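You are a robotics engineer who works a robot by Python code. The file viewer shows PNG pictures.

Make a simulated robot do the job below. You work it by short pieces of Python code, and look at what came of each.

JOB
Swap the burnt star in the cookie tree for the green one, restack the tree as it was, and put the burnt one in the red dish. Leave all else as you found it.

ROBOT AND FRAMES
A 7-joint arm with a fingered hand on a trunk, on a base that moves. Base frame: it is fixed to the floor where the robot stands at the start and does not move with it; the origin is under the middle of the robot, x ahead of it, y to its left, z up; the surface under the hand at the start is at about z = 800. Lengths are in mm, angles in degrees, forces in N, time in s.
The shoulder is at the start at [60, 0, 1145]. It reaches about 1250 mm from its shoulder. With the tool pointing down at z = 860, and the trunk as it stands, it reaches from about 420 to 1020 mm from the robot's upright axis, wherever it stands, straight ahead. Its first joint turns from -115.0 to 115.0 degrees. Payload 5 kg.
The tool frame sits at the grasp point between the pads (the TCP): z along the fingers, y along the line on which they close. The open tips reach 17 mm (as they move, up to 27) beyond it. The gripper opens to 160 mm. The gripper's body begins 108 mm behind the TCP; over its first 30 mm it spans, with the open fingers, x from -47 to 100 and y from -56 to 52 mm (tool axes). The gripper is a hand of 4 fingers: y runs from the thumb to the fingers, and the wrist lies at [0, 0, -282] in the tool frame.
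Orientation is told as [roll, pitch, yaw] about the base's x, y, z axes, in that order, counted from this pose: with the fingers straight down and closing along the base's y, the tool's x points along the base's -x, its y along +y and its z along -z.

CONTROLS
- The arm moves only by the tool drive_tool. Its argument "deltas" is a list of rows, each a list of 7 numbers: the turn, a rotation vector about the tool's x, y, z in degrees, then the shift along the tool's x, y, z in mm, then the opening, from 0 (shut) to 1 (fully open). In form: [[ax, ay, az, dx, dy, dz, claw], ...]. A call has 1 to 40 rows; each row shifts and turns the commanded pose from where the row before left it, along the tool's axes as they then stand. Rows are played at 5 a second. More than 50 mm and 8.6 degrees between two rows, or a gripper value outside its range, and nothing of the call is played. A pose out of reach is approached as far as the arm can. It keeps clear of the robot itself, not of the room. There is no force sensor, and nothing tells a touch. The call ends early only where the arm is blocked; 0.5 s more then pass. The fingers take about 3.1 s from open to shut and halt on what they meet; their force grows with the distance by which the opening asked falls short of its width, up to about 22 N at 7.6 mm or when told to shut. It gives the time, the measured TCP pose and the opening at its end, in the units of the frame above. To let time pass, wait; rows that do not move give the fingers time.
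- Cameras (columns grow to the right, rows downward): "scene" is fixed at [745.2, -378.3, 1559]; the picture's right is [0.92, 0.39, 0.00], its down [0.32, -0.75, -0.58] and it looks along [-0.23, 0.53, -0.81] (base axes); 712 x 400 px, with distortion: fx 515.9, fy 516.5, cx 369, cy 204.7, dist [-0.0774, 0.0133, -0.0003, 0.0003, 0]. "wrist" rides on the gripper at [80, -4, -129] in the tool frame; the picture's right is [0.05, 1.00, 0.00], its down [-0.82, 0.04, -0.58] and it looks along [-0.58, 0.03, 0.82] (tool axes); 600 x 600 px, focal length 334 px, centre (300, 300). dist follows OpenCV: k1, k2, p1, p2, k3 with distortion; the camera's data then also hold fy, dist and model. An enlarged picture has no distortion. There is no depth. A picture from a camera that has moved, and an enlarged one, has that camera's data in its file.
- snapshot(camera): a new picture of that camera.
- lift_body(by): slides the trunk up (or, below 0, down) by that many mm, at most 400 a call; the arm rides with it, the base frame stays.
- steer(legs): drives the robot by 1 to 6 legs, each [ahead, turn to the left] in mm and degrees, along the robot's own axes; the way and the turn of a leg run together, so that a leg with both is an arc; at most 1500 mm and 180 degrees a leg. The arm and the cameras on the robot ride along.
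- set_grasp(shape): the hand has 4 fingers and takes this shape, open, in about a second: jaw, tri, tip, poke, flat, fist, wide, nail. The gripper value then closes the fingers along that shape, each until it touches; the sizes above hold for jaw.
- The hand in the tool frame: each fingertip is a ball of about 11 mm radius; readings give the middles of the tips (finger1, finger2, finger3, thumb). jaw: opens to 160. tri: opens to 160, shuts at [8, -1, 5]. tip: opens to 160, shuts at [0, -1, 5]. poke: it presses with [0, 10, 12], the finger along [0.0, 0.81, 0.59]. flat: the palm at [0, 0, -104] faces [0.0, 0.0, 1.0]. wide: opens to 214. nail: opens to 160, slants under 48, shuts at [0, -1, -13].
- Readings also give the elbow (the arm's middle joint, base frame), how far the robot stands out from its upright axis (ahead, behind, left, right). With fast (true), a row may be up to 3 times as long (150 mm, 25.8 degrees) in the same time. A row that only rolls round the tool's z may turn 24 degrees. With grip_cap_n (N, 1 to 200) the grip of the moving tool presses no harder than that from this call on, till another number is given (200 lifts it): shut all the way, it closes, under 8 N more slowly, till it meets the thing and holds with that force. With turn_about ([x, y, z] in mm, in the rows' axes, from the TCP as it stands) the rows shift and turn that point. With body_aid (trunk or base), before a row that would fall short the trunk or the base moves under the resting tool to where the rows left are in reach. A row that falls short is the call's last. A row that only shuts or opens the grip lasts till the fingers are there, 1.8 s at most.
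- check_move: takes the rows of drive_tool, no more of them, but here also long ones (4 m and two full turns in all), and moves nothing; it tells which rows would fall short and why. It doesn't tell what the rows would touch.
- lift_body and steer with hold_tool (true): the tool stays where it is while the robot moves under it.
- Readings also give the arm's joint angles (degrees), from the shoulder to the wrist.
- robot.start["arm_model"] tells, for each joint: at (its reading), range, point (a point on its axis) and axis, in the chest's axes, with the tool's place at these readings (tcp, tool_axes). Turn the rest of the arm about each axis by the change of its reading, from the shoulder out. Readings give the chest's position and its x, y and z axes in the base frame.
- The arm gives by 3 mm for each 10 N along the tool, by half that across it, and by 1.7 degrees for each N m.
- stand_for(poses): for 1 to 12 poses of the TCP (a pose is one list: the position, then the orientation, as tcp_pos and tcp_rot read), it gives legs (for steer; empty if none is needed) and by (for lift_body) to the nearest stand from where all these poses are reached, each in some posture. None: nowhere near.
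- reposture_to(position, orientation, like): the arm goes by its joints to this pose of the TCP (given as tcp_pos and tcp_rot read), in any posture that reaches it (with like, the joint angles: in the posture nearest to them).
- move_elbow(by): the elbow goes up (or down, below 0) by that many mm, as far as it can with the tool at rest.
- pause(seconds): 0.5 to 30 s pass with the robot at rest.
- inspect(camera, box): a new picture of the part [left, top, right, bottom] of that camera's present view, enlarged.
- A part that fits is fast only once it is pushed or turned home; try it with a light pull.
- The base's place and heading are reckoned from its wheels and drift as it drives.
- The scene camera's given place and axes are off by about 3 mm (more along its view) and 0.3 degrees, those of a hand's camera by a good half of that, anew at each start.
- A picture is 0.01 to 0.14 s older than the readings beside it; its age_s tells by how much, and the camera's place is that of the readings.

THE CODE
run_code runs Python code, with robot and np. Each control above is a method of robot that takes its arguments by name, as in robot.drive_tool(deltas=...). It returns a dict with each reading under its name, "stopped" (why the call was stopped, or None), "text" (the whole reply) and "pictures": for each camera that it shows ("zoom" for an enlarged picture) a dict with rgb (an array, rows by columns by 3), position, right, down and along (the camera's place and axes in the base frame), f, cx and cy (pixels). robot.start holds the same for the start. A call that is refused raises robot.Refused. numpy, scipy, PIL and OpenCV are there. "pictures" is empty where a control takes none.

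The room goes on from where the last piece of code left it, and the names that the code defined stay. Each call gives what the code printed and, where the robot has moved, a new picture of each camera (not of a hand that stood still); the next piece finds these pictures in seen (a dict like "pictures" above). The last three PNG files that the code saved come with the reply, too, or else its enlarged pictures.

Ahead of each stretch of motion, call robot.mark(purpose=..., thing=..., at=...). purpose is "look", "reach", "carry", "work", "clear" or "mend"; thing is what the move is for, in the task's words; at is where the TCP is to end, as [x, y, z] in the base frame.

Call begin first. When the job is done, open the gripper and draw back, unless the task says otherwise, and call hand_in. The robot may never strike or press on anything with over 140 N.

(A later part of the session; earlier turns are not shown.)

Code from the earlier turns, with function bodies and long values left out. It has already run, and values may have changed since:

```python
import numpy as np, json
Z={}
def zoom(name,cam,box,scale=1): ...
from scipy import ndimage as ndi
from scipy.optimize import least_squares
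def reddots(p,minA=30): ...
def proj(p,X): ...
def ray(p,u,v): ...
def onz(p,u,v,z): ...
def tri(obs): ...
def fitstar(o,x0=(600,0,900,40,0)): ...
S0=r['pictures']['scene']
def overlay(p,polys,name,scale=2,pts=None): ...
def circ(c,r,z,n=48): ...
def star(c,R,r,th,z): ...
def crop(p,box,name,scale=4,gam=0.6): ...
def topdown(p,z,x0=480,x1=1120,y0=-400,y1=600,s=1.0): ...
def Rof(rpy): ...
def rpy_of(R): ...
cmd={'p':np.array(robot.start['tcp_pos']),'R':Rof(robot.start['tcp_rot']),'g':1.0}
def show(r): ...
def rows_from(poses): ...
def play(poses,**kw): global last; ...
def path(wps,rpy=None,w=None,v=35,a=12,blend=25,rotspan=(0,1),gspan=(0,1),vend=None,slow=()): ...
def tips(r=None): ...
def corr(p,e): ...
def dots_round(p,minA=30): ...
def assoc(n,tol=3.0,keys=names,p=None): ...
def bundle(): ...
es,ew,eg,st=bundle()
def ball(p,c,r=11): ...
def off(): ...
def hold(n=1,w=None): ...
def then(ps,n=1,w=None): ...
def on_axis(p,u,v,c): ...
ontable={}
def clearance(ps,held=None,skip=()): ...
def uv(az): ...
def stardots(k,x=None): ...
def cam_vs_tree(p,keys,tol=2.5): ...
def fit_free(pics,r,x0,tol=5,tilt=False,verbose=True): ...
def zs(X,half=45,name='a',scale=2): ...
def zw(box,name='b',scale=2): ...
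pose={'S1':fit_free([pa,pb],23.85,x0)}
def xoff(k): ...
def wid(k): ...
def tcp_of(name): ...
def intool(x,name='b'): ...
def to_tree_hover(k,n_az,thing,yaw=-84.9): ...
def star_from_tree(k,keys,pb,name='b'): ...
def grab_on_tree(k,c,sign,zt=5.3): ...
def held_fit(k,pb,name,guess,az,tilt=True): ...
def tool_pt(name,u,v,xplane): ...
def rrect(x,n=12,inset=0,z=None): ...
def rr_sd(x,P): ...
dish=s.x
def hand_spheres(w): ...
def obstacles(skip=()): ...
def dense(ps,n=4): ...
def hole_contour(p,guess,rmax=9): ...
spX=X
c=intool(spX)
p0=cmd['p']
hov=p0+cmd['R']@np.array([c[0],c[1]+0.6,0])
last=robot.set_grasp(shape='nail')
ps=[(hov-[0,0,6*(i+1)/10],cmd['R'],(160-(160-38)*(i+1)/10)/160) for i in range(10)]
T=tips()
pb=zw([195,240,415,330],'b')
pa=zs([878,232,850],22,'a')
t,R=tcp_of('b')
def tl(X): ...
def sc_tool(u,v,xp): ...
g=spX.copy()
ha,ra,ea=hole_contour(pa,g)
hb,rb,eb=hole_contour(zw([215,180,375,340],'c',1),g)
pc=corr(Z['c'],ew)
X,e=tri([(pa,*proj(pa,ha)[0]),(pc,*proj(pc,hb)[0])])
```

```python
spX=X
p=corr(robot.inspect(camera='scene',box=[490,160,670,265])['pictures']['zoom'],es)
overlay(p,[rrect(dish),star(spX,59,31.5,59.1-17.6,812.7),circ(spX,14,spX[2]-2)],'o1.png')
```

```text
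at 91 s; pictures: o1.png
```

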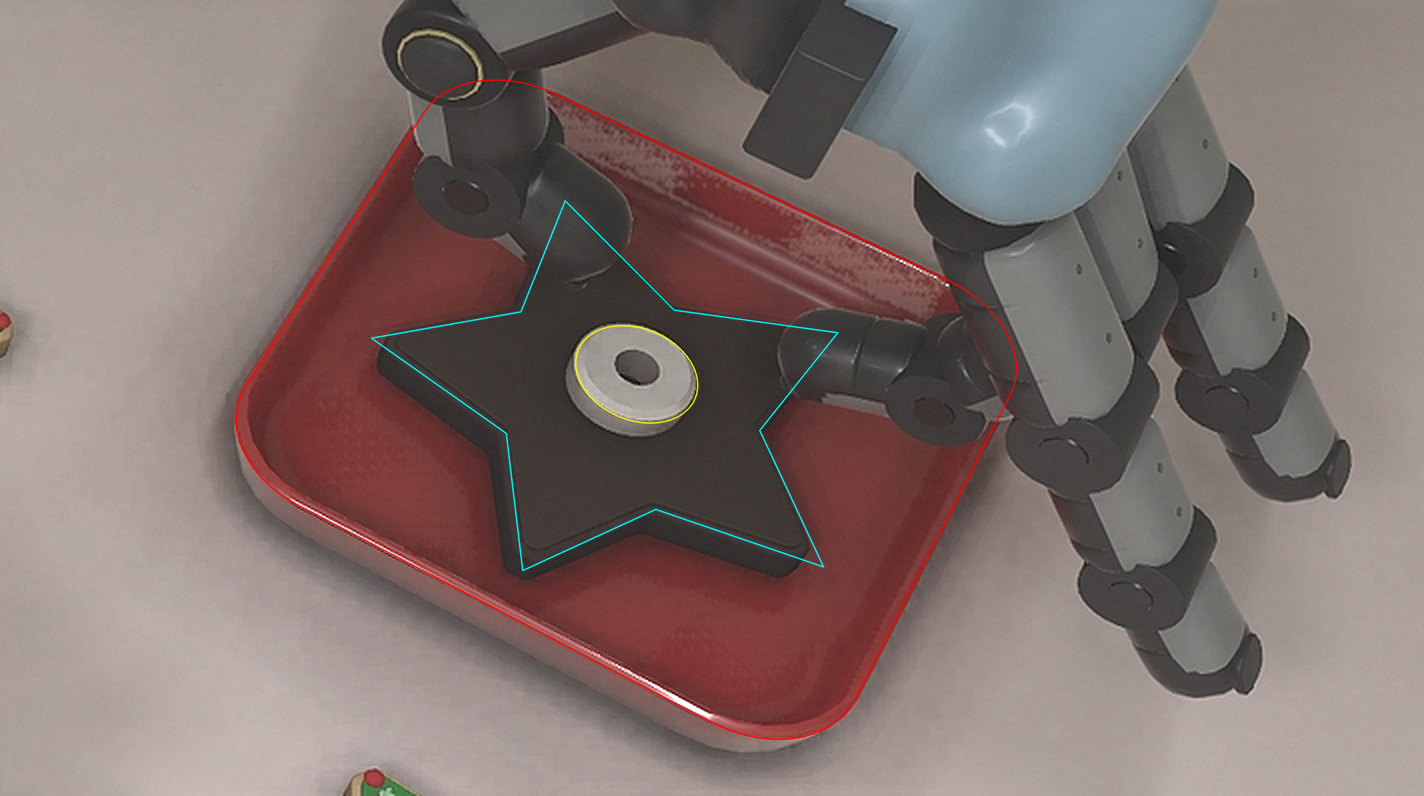

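```python
print(tcp_of('b')[0].round(1),tcp_of('c')[0].round(1),last['tcp_pos'])
def edge_circle(p,X,r0,dz,sign,span=1.2,angs=None):
    g=ndi.gaussian_filter(p['rgb'].astype(float).mean(2),0.6);pts=[]
    for a in (np.linspace(0,2*np.pi,60,endpoint=False) if angs is None else angs):
        rr=np.linspace(r0-span,r0+span,61);U=proj(p,X+np.stack([rr*np.cos(a),rr*np.sin(a),0*rr+dz],-1))
        v=ndi.map_coordinates(g,[U[:,1],U[:,0]],order=1);dv=sign*np.gradient(ndi.gaussian_filter1d(v,2));i=dv.argmax()
        if 2<i<58: pts.append(U[i])
    return np.array(pts)
def spacer_fit(p,X,verbose=True):
    """top centre of a level spacer from its hole and the rim of its flat top, one picture"""
    for it in range(2):
        A=edge_circle(p,X,5.2,0,+1);B=edge_circle(p,X,12,0,-1,span=0.6)
        def res(x):
            a=np.array([onz(p,u,v,x[2]) for u,v in A]);b=np.array([onz(p,u,v,x[2]) for u,v in B])
            return np.r_[np.linalg.norm(a[:,:2]-x[:2],axis=1)-RH,np.linalg.norm(b[:,:2]-x[:2],axis=1)-RF]
        s=least_squares(res,X,loss='cauchy',f_scale=0.06);X=s.x
    if verbose: print('  spacer',X.round(2),'hole res',np.median(s.fun[:len(A)]).round(3),'flat res',np.median(s.fun[len(A):]).round(3),len(A),len(B))
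    return X
# calibrate the radii on the picture of the spacer on the tree (height known)
RH,RF=5.2,12.0
p=corr(Z['B_held'],ew);t,R=tcp_of('B_held');g=hole_contour(p,t+R@np.array([-13.5,-.6,-4.6]))[0];X=spacer_fit(p,g);print('held',intool(X,'B_held'))
X=spacer_fit(pc,hb);print('now',intool(X,'c'))
```

```text
[879.8 230.5 844.4] [879.8 230.5 844.4] [878.3, 232.3, 847.0]
  spacer [878.62 231.86 826.05] hole res -0.129 flat res 0.124 60 60
held [-14.3   -0.58  -4.7 ]
  spacer [875.2  231.17 824.09] hole res -0.074 flat res 0.021 60 58
now [-0.27 -4.71 20.28]
at 91 s; pictures: none, as the robot has not moved
```

```python
c=intool(X,'c');p0=cmd['p'];lat=cmd['R']@np.array([c[0],c[1]+0.3,0]);tg=p0+lat+[0,0,-28.3]
robot.mark(purpose='reach',thing='spacer on the burnt star',at=[tg[0],tg[1],818])
ps=path([p0+lat+[0,0,-12],tg],v=9,a=5,blend=6,slow=[(-5,0,3)])
r=play(ps)
pb=zw([205,220,405,420],'b');pa=zs([876,232,825],22,'a');t,R=tcp_of('b');print(t.round(1))
X=spacer_fit(pb,hole_contour(pb,t+R@np.array([0,-.3,-7.5]))[0]);print(intool(X))
```

```text
t 92.3 pos [874.2, 232.5, 818.7] rot [-0.1, -0.1, -102.3] w 37.9 stopped None
 tips [[30.0, 123.0, -13.7], [0.1, 30.3, -11.6], [-30.7, 122.3, -11.7], [0.1, -32.0, -13.1]] q [-13.9, 61.1, 3.9, 66.9, -4.4, 52.2, 30.7] | cmd [874.6 233.7 820.7] [   0.     0.  -102.5]
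[875.4 231.1 817.8]
  spacer [874.68 231.67 826.09] hole res -0.084 flat res 0.055 60 59
[ 0.41 -0.85 -8.29]
at 92 s; pictures: scene, wrist, b.png, a.png
```

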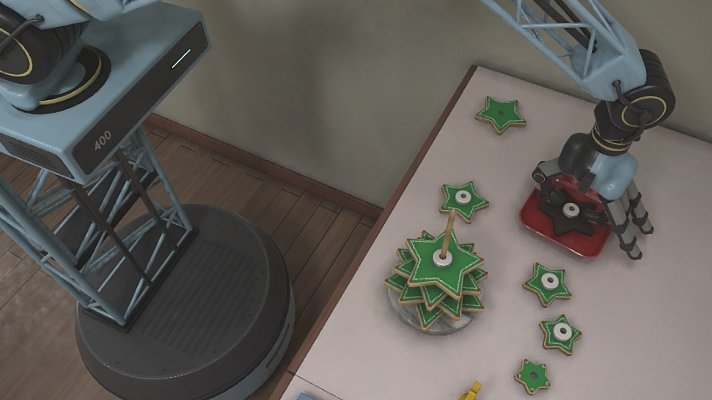

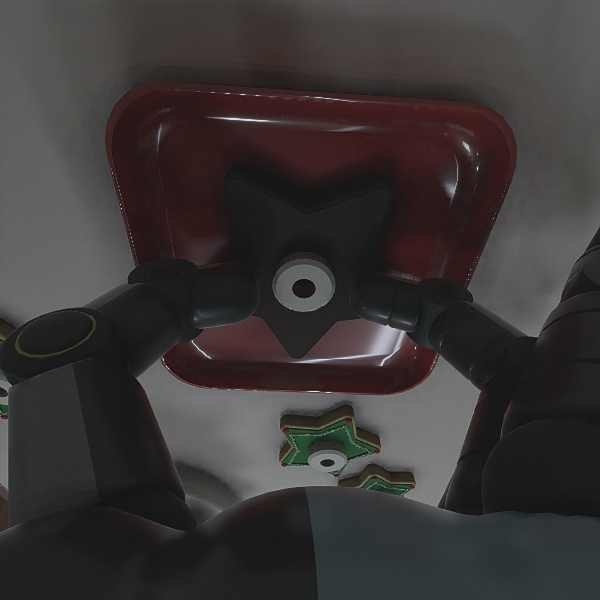

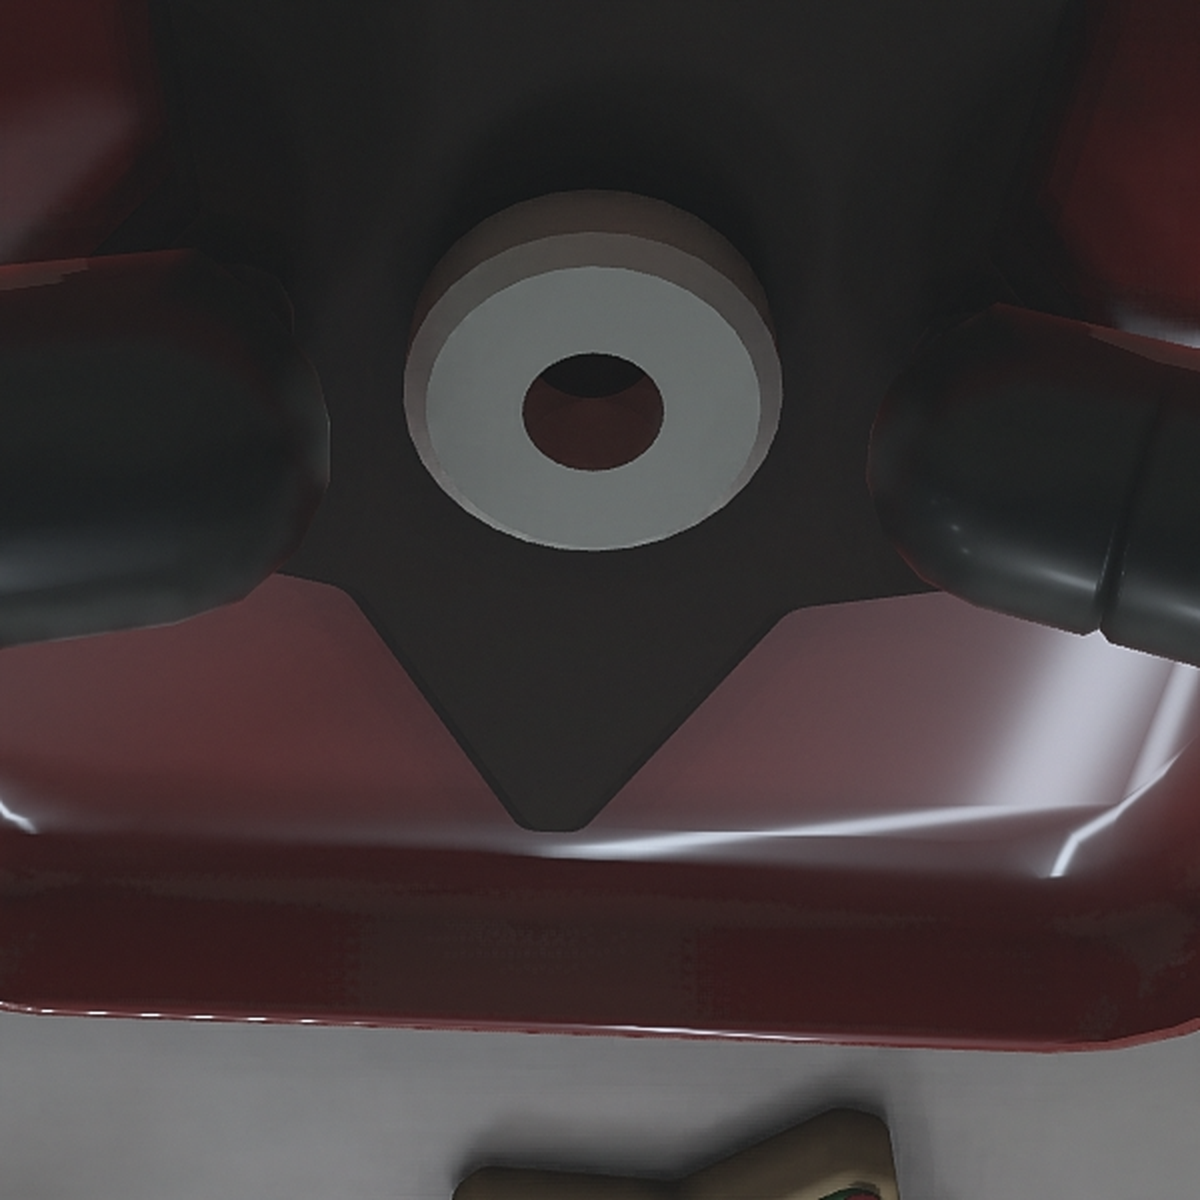

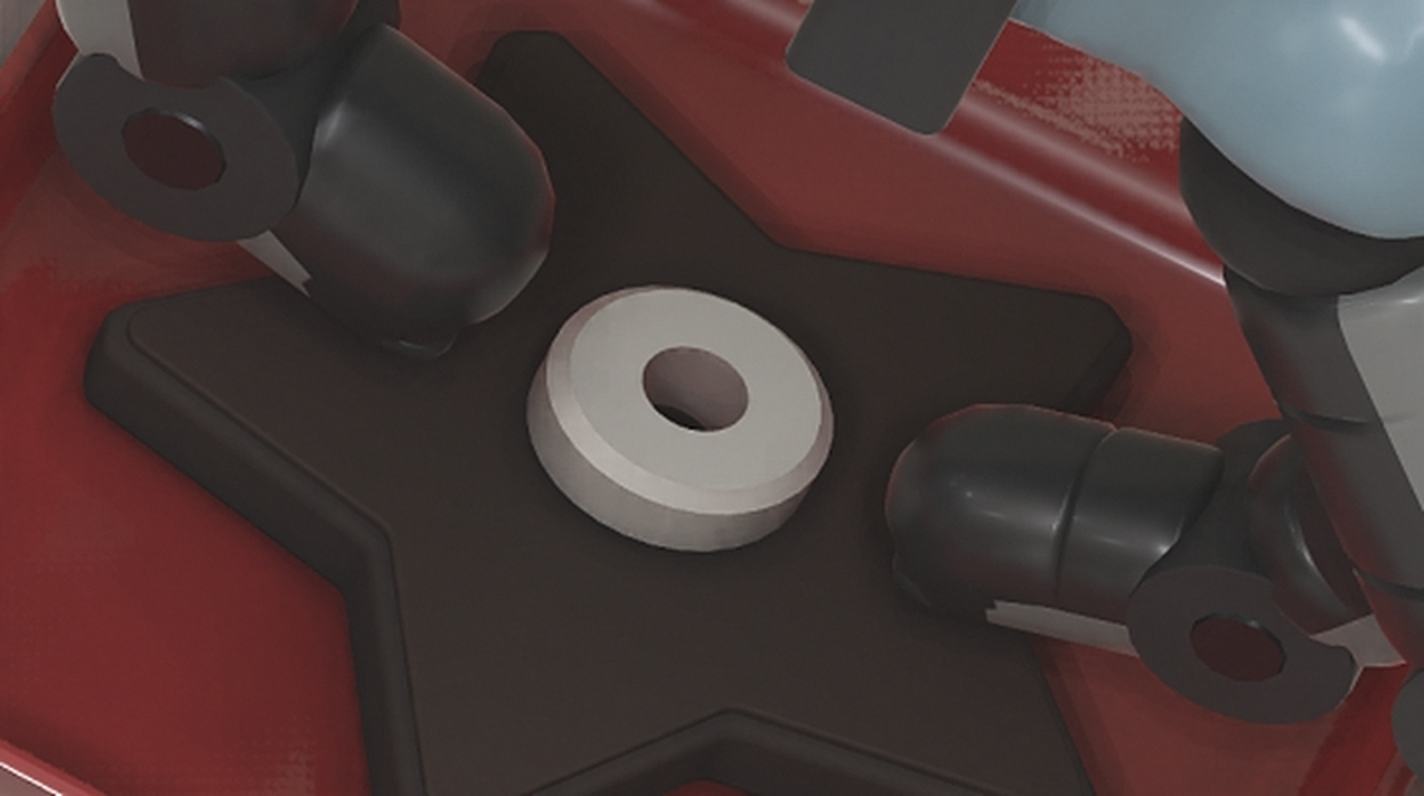

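```python
q=cmd['p']+[0,0,-0.7]
r=play([(q,cmd['R'],cmd['g']),(q,cmd['R'],0.0)],grip_cap_n=5)
pb=zw([205,220,405,420],'b');pa=zs([876,232,825],22,'a');t,R=tcp_of('b');print(t.round(1))
X=spacer_fit(pb,hole_contour(pb,t+R@np.array([0,-.3,-8.5]))[0]);print(intool(X))
```

```text
t 93.9 pos [875.0, 232.9, 817.4] rot [0.0, -0.1, -102.3] w 21.0 stopped None
 tips [[29.6, 113.5, -6.8], [-0.5, 19.0, -12.4], [-29.1, 110.7, -3.0], [-0.1, -26.2, -13.7]] q [-13.9, 61.0, 3.9, 66.9, -4.4, 52.3, 30.7] | cmd [874.6 233.7 820. ] [   0.     0.  -102.5]
[877.  232.1 818.4]
  spacer [874.49 234.07 828.18] hole res -0.202 flat res 0.026 60 59
[ 1.37 -2.86 -9.81]
at 94 s; pictures: scene, wrist, b.png, a.png
```

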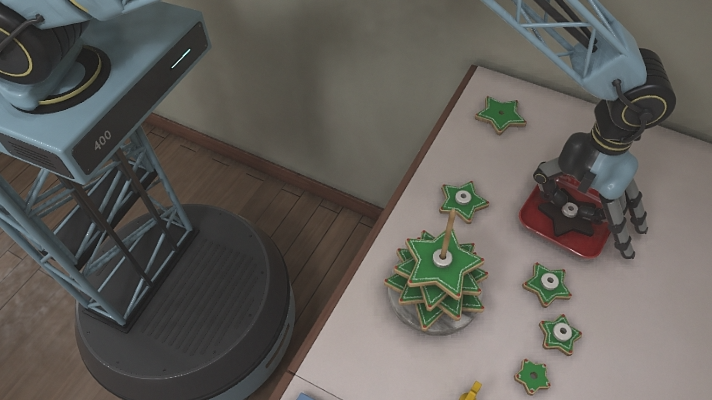

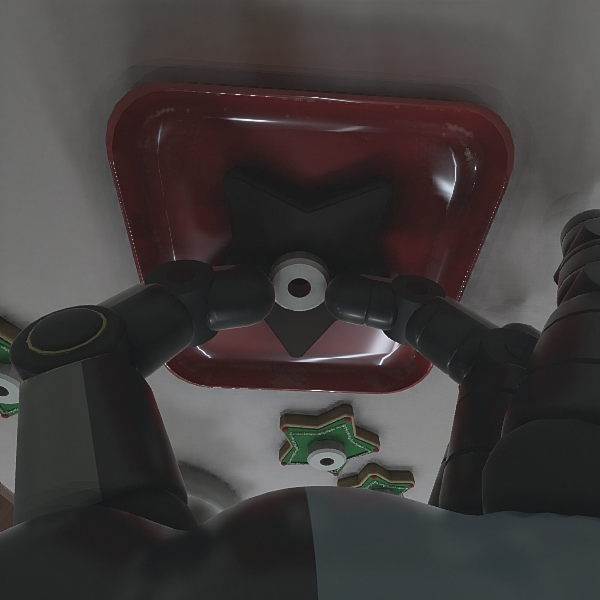

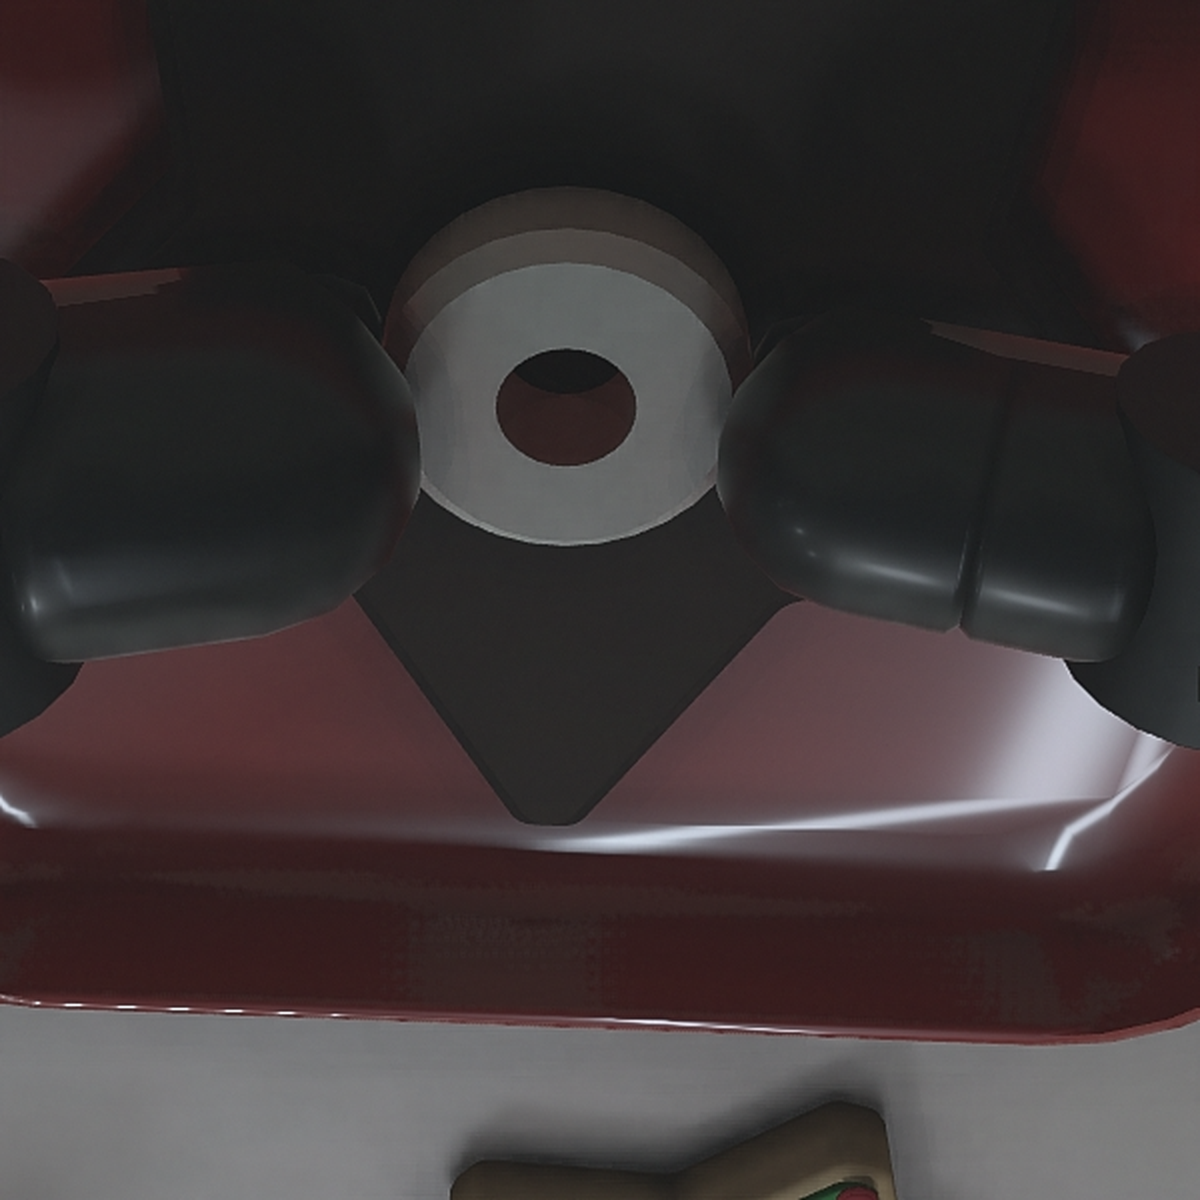

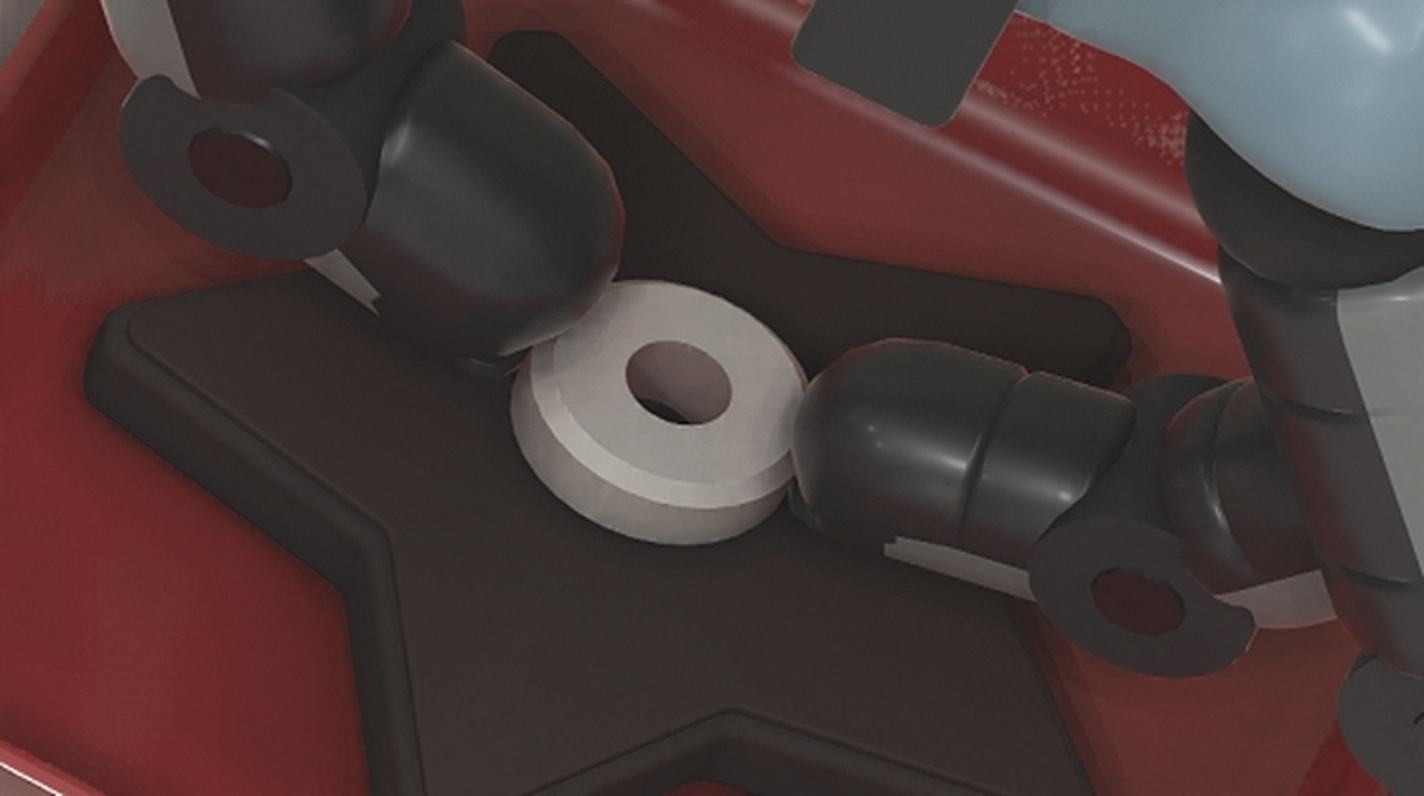

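```python
robot.mark(purpose='carry',thing='spacer, to the green star',at=[698,430,816])
r=play(path([cmd['p']+[0,0,18]],v=7,a=4))
pb=zw([205,220,405,420],'b');pa=zs([876,232,835],22,'a');t,R=tcp_of('b');print(t.round(1))
X=spacer_fit(pb,hole_contour(pb,t+R@np.array([0.5,-2,-8.5]))[0]);print(intool(X))
```

```text
t 95.0 pos [874.7, 232.5, 835.7] rot [0.0, -0.1, -102.3] w 19.5 stopped None
 tips [[29.9, 101.2, 2.6], [-0.7, 18.0, -11.8], [-30.6, 106.3, -0.4], [-0.1, -26.2, -13.7]] q [-13.9, 59.7, 4.0, 67.3, -4.3, 53.2, 30.7] | cmd [874.6 233.7 838. ] [   0.     0.  -102.5]
[874.  231.8 834.4]
  spacer [871.65 233.25 842.44] hole res -0.193 flat res 0.04 60 60
[ 0.93 -2.6  -8.  ]
at 95 s; pictures: scene, wrist, b.png, a.png
```

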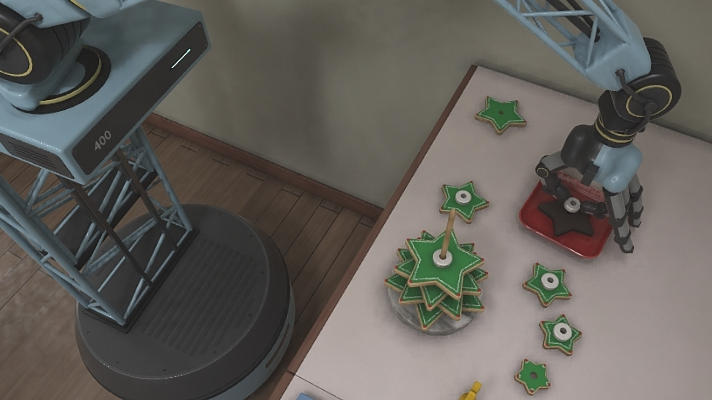

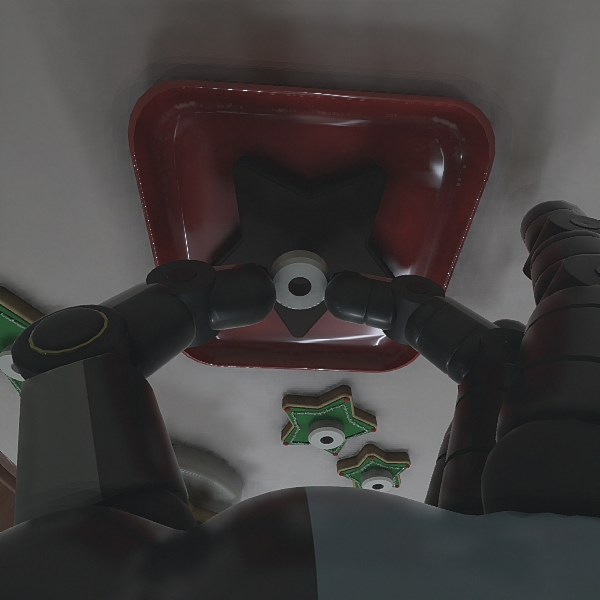

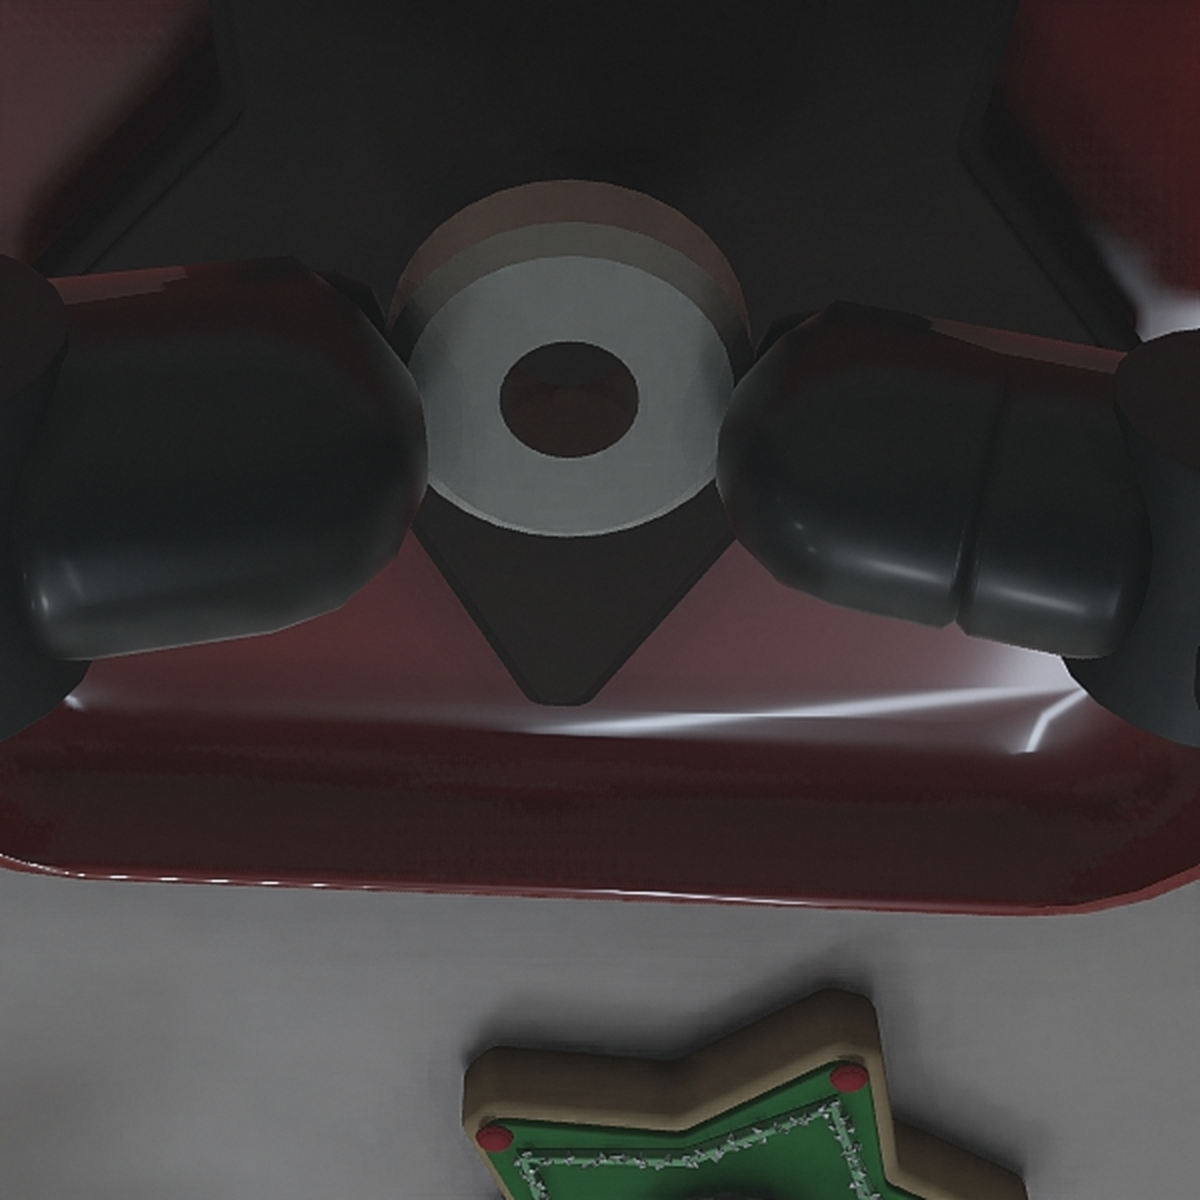

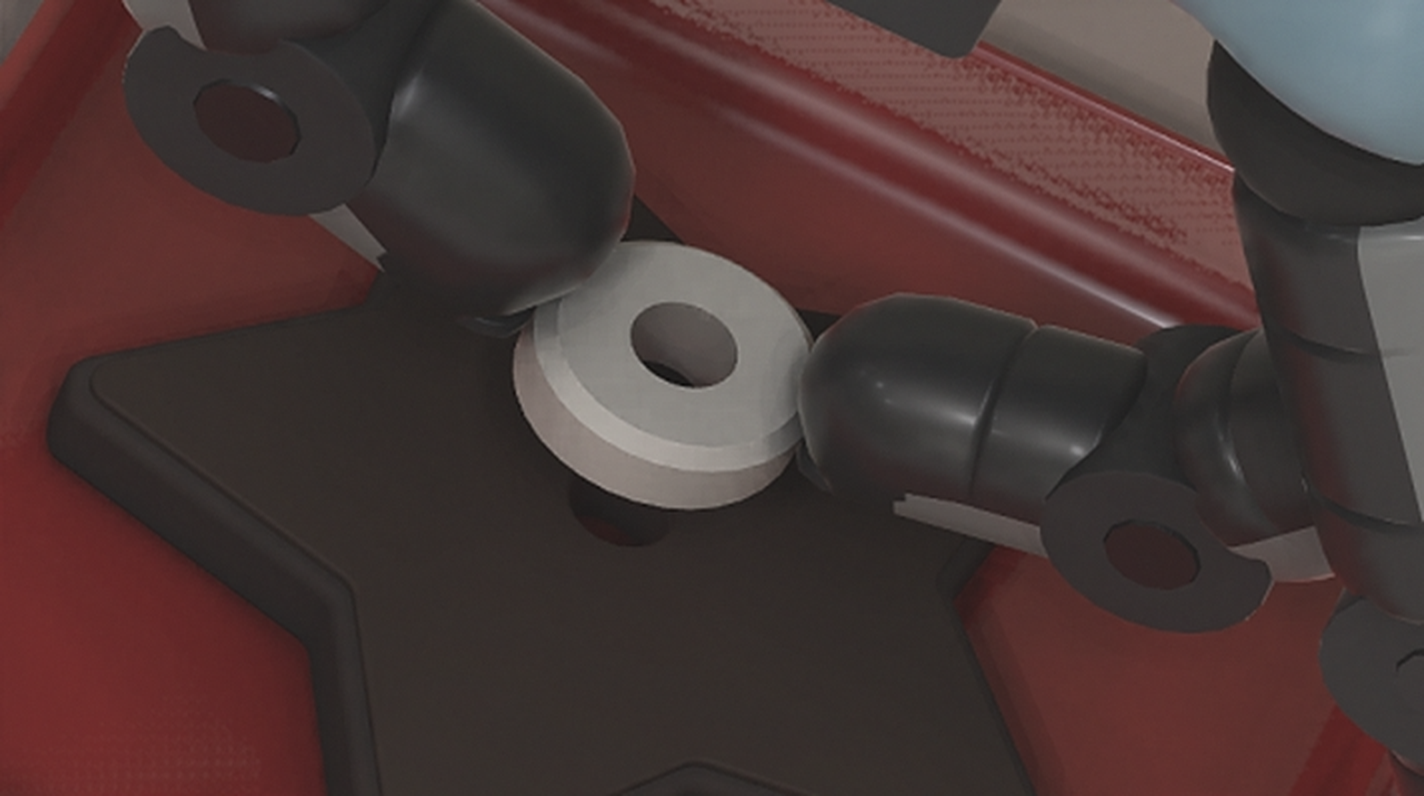

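```python
spc=intool(X)
pS=corr(S0,es)
pg=zs([698,431,812],32,'a')
pose['G']=fit_free([pg],51.5,[698,430,811.5,-6.5])
pwall=corr(robot.inspect(camera='scene',box=[460,50,640,151])['pictures']['zoom'],es)
def ln(xs,ys): return np.stack([xs,ys,np.full(len(xs),800.)],-1)
xs=np.linspace(590,900,5)
overlay(pwall,[ln(xs,np.full(5,y)) for y in (540,550,560,570,580)],'o1.png')
```

```text
fit [699.95 428.77 812.13  -6.69] n 5 rms 0.01
at 95 s; pictures: a.png, o1.png
```

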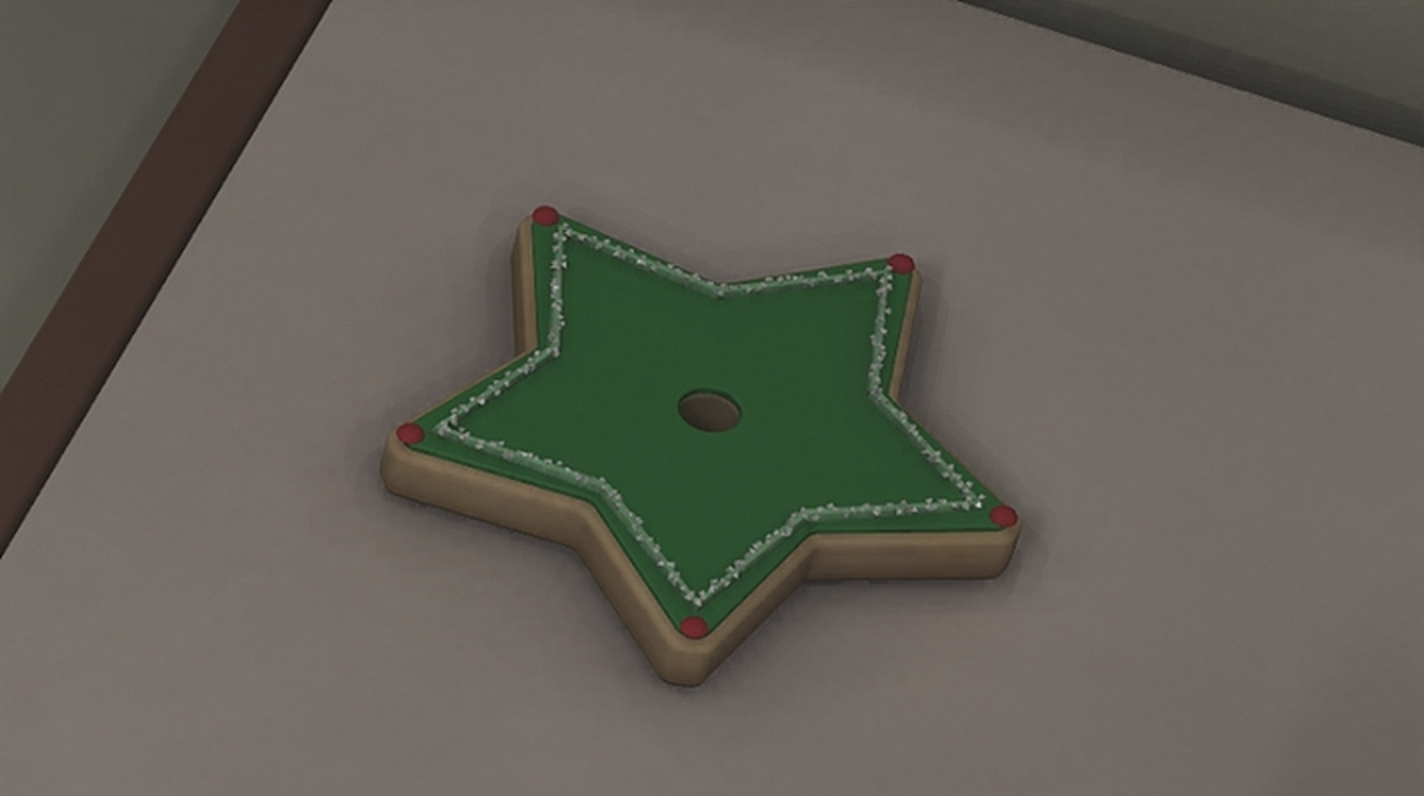

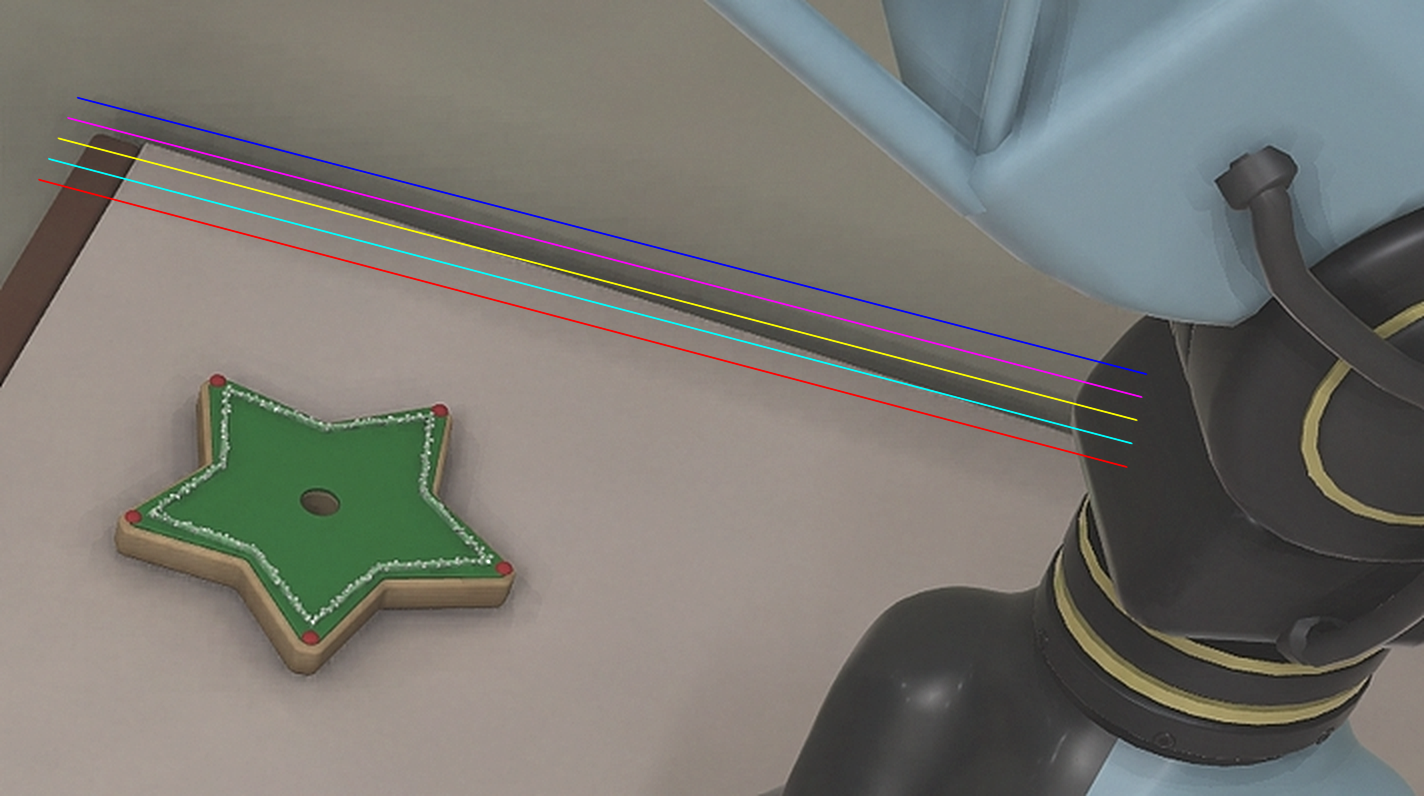

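```python
yawG=-114.7;rpyG=[2.0,0,yawG];Q=Rof(rpyG)
G=pose['G'][:2];tg=np.r_[G-(Q@(spc+[0,0,10.3]))[:2],827.5]
ontable['G']=(G,55.5,814)
p0=cmd['p']
ps=path([[p0[0],p0[1],872],[tg[0],tg[1],872],tg],rpy=rpyG,v=35,a=10,blend=[25,38],rotspan=(0.1,0.8))
print(len(ps),clearance(dense(ps)))
print(robot.check_move(deltas=rows_from(ps))['text'])
robot.mark(purpose='carry',thing='spacer, to the green star',at=[tg[0],tg[1],813.5])
r=play(ps);print(r['stands out'])
pb=zw([150,110,450,410],'b');t,R=tcp_of('b');print(t.round(1))
xg=fit_free([pb],51.5,[*G,811.5,-6.7],tol=7);print('green in tool',intool(xg))
pc=zw([215,220,385,390],'c');X=spacer_fit(pc,hole_contour(pc,t+R@spc)[0]);print('spacer in tool',intool(X,'c'))
pa=zs([*G,820],32,'a')
```

```text
13 {'dish': (12, 0), 'G': (-4, 51), 'wall': (21, 51)}
every row is in reach
fingertips at the last pose, as now bent (base frame): [[806.0, 411.0, 827.0], [718.0, 418.0, 838.0], [785.0, 354.0, 829.0], [678.0, 436.0, 838.0]]
t 98.1 pos [701.5, 425.7, 824.6] rot [2.1, -0.4, -114.5] w 19.7 stopped None
 tips [[29.9, 101.2, 2.6], [-0.7, 18.0, -11.8], [-30.6, 106.3, -0.4], [-0.1, -26.2, -13.7]] q [-34.1, 52.3, 0.2, 85.0, -3.0, 42.0, 61.0] | cmd [701.8 426.9 827.5] [   2.     0.  -114.7]
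[823.0, 310.0, 532.0, 350.0]
[702.3 423.9 824.6]
  fit [699.46 429.89 811.35  -6.73] n 4 rms 0.08
green in tool [ 4.37 -5.52 13.05]
  spacer [699.97 426.36 832.72] hole res -0.135 flat res 0.016 60 59
spacer in tool [ 1.18 -2.78 -8.2 ]
at 98 s; pictures: scene, wrist, b.png, c.png, a.png
```

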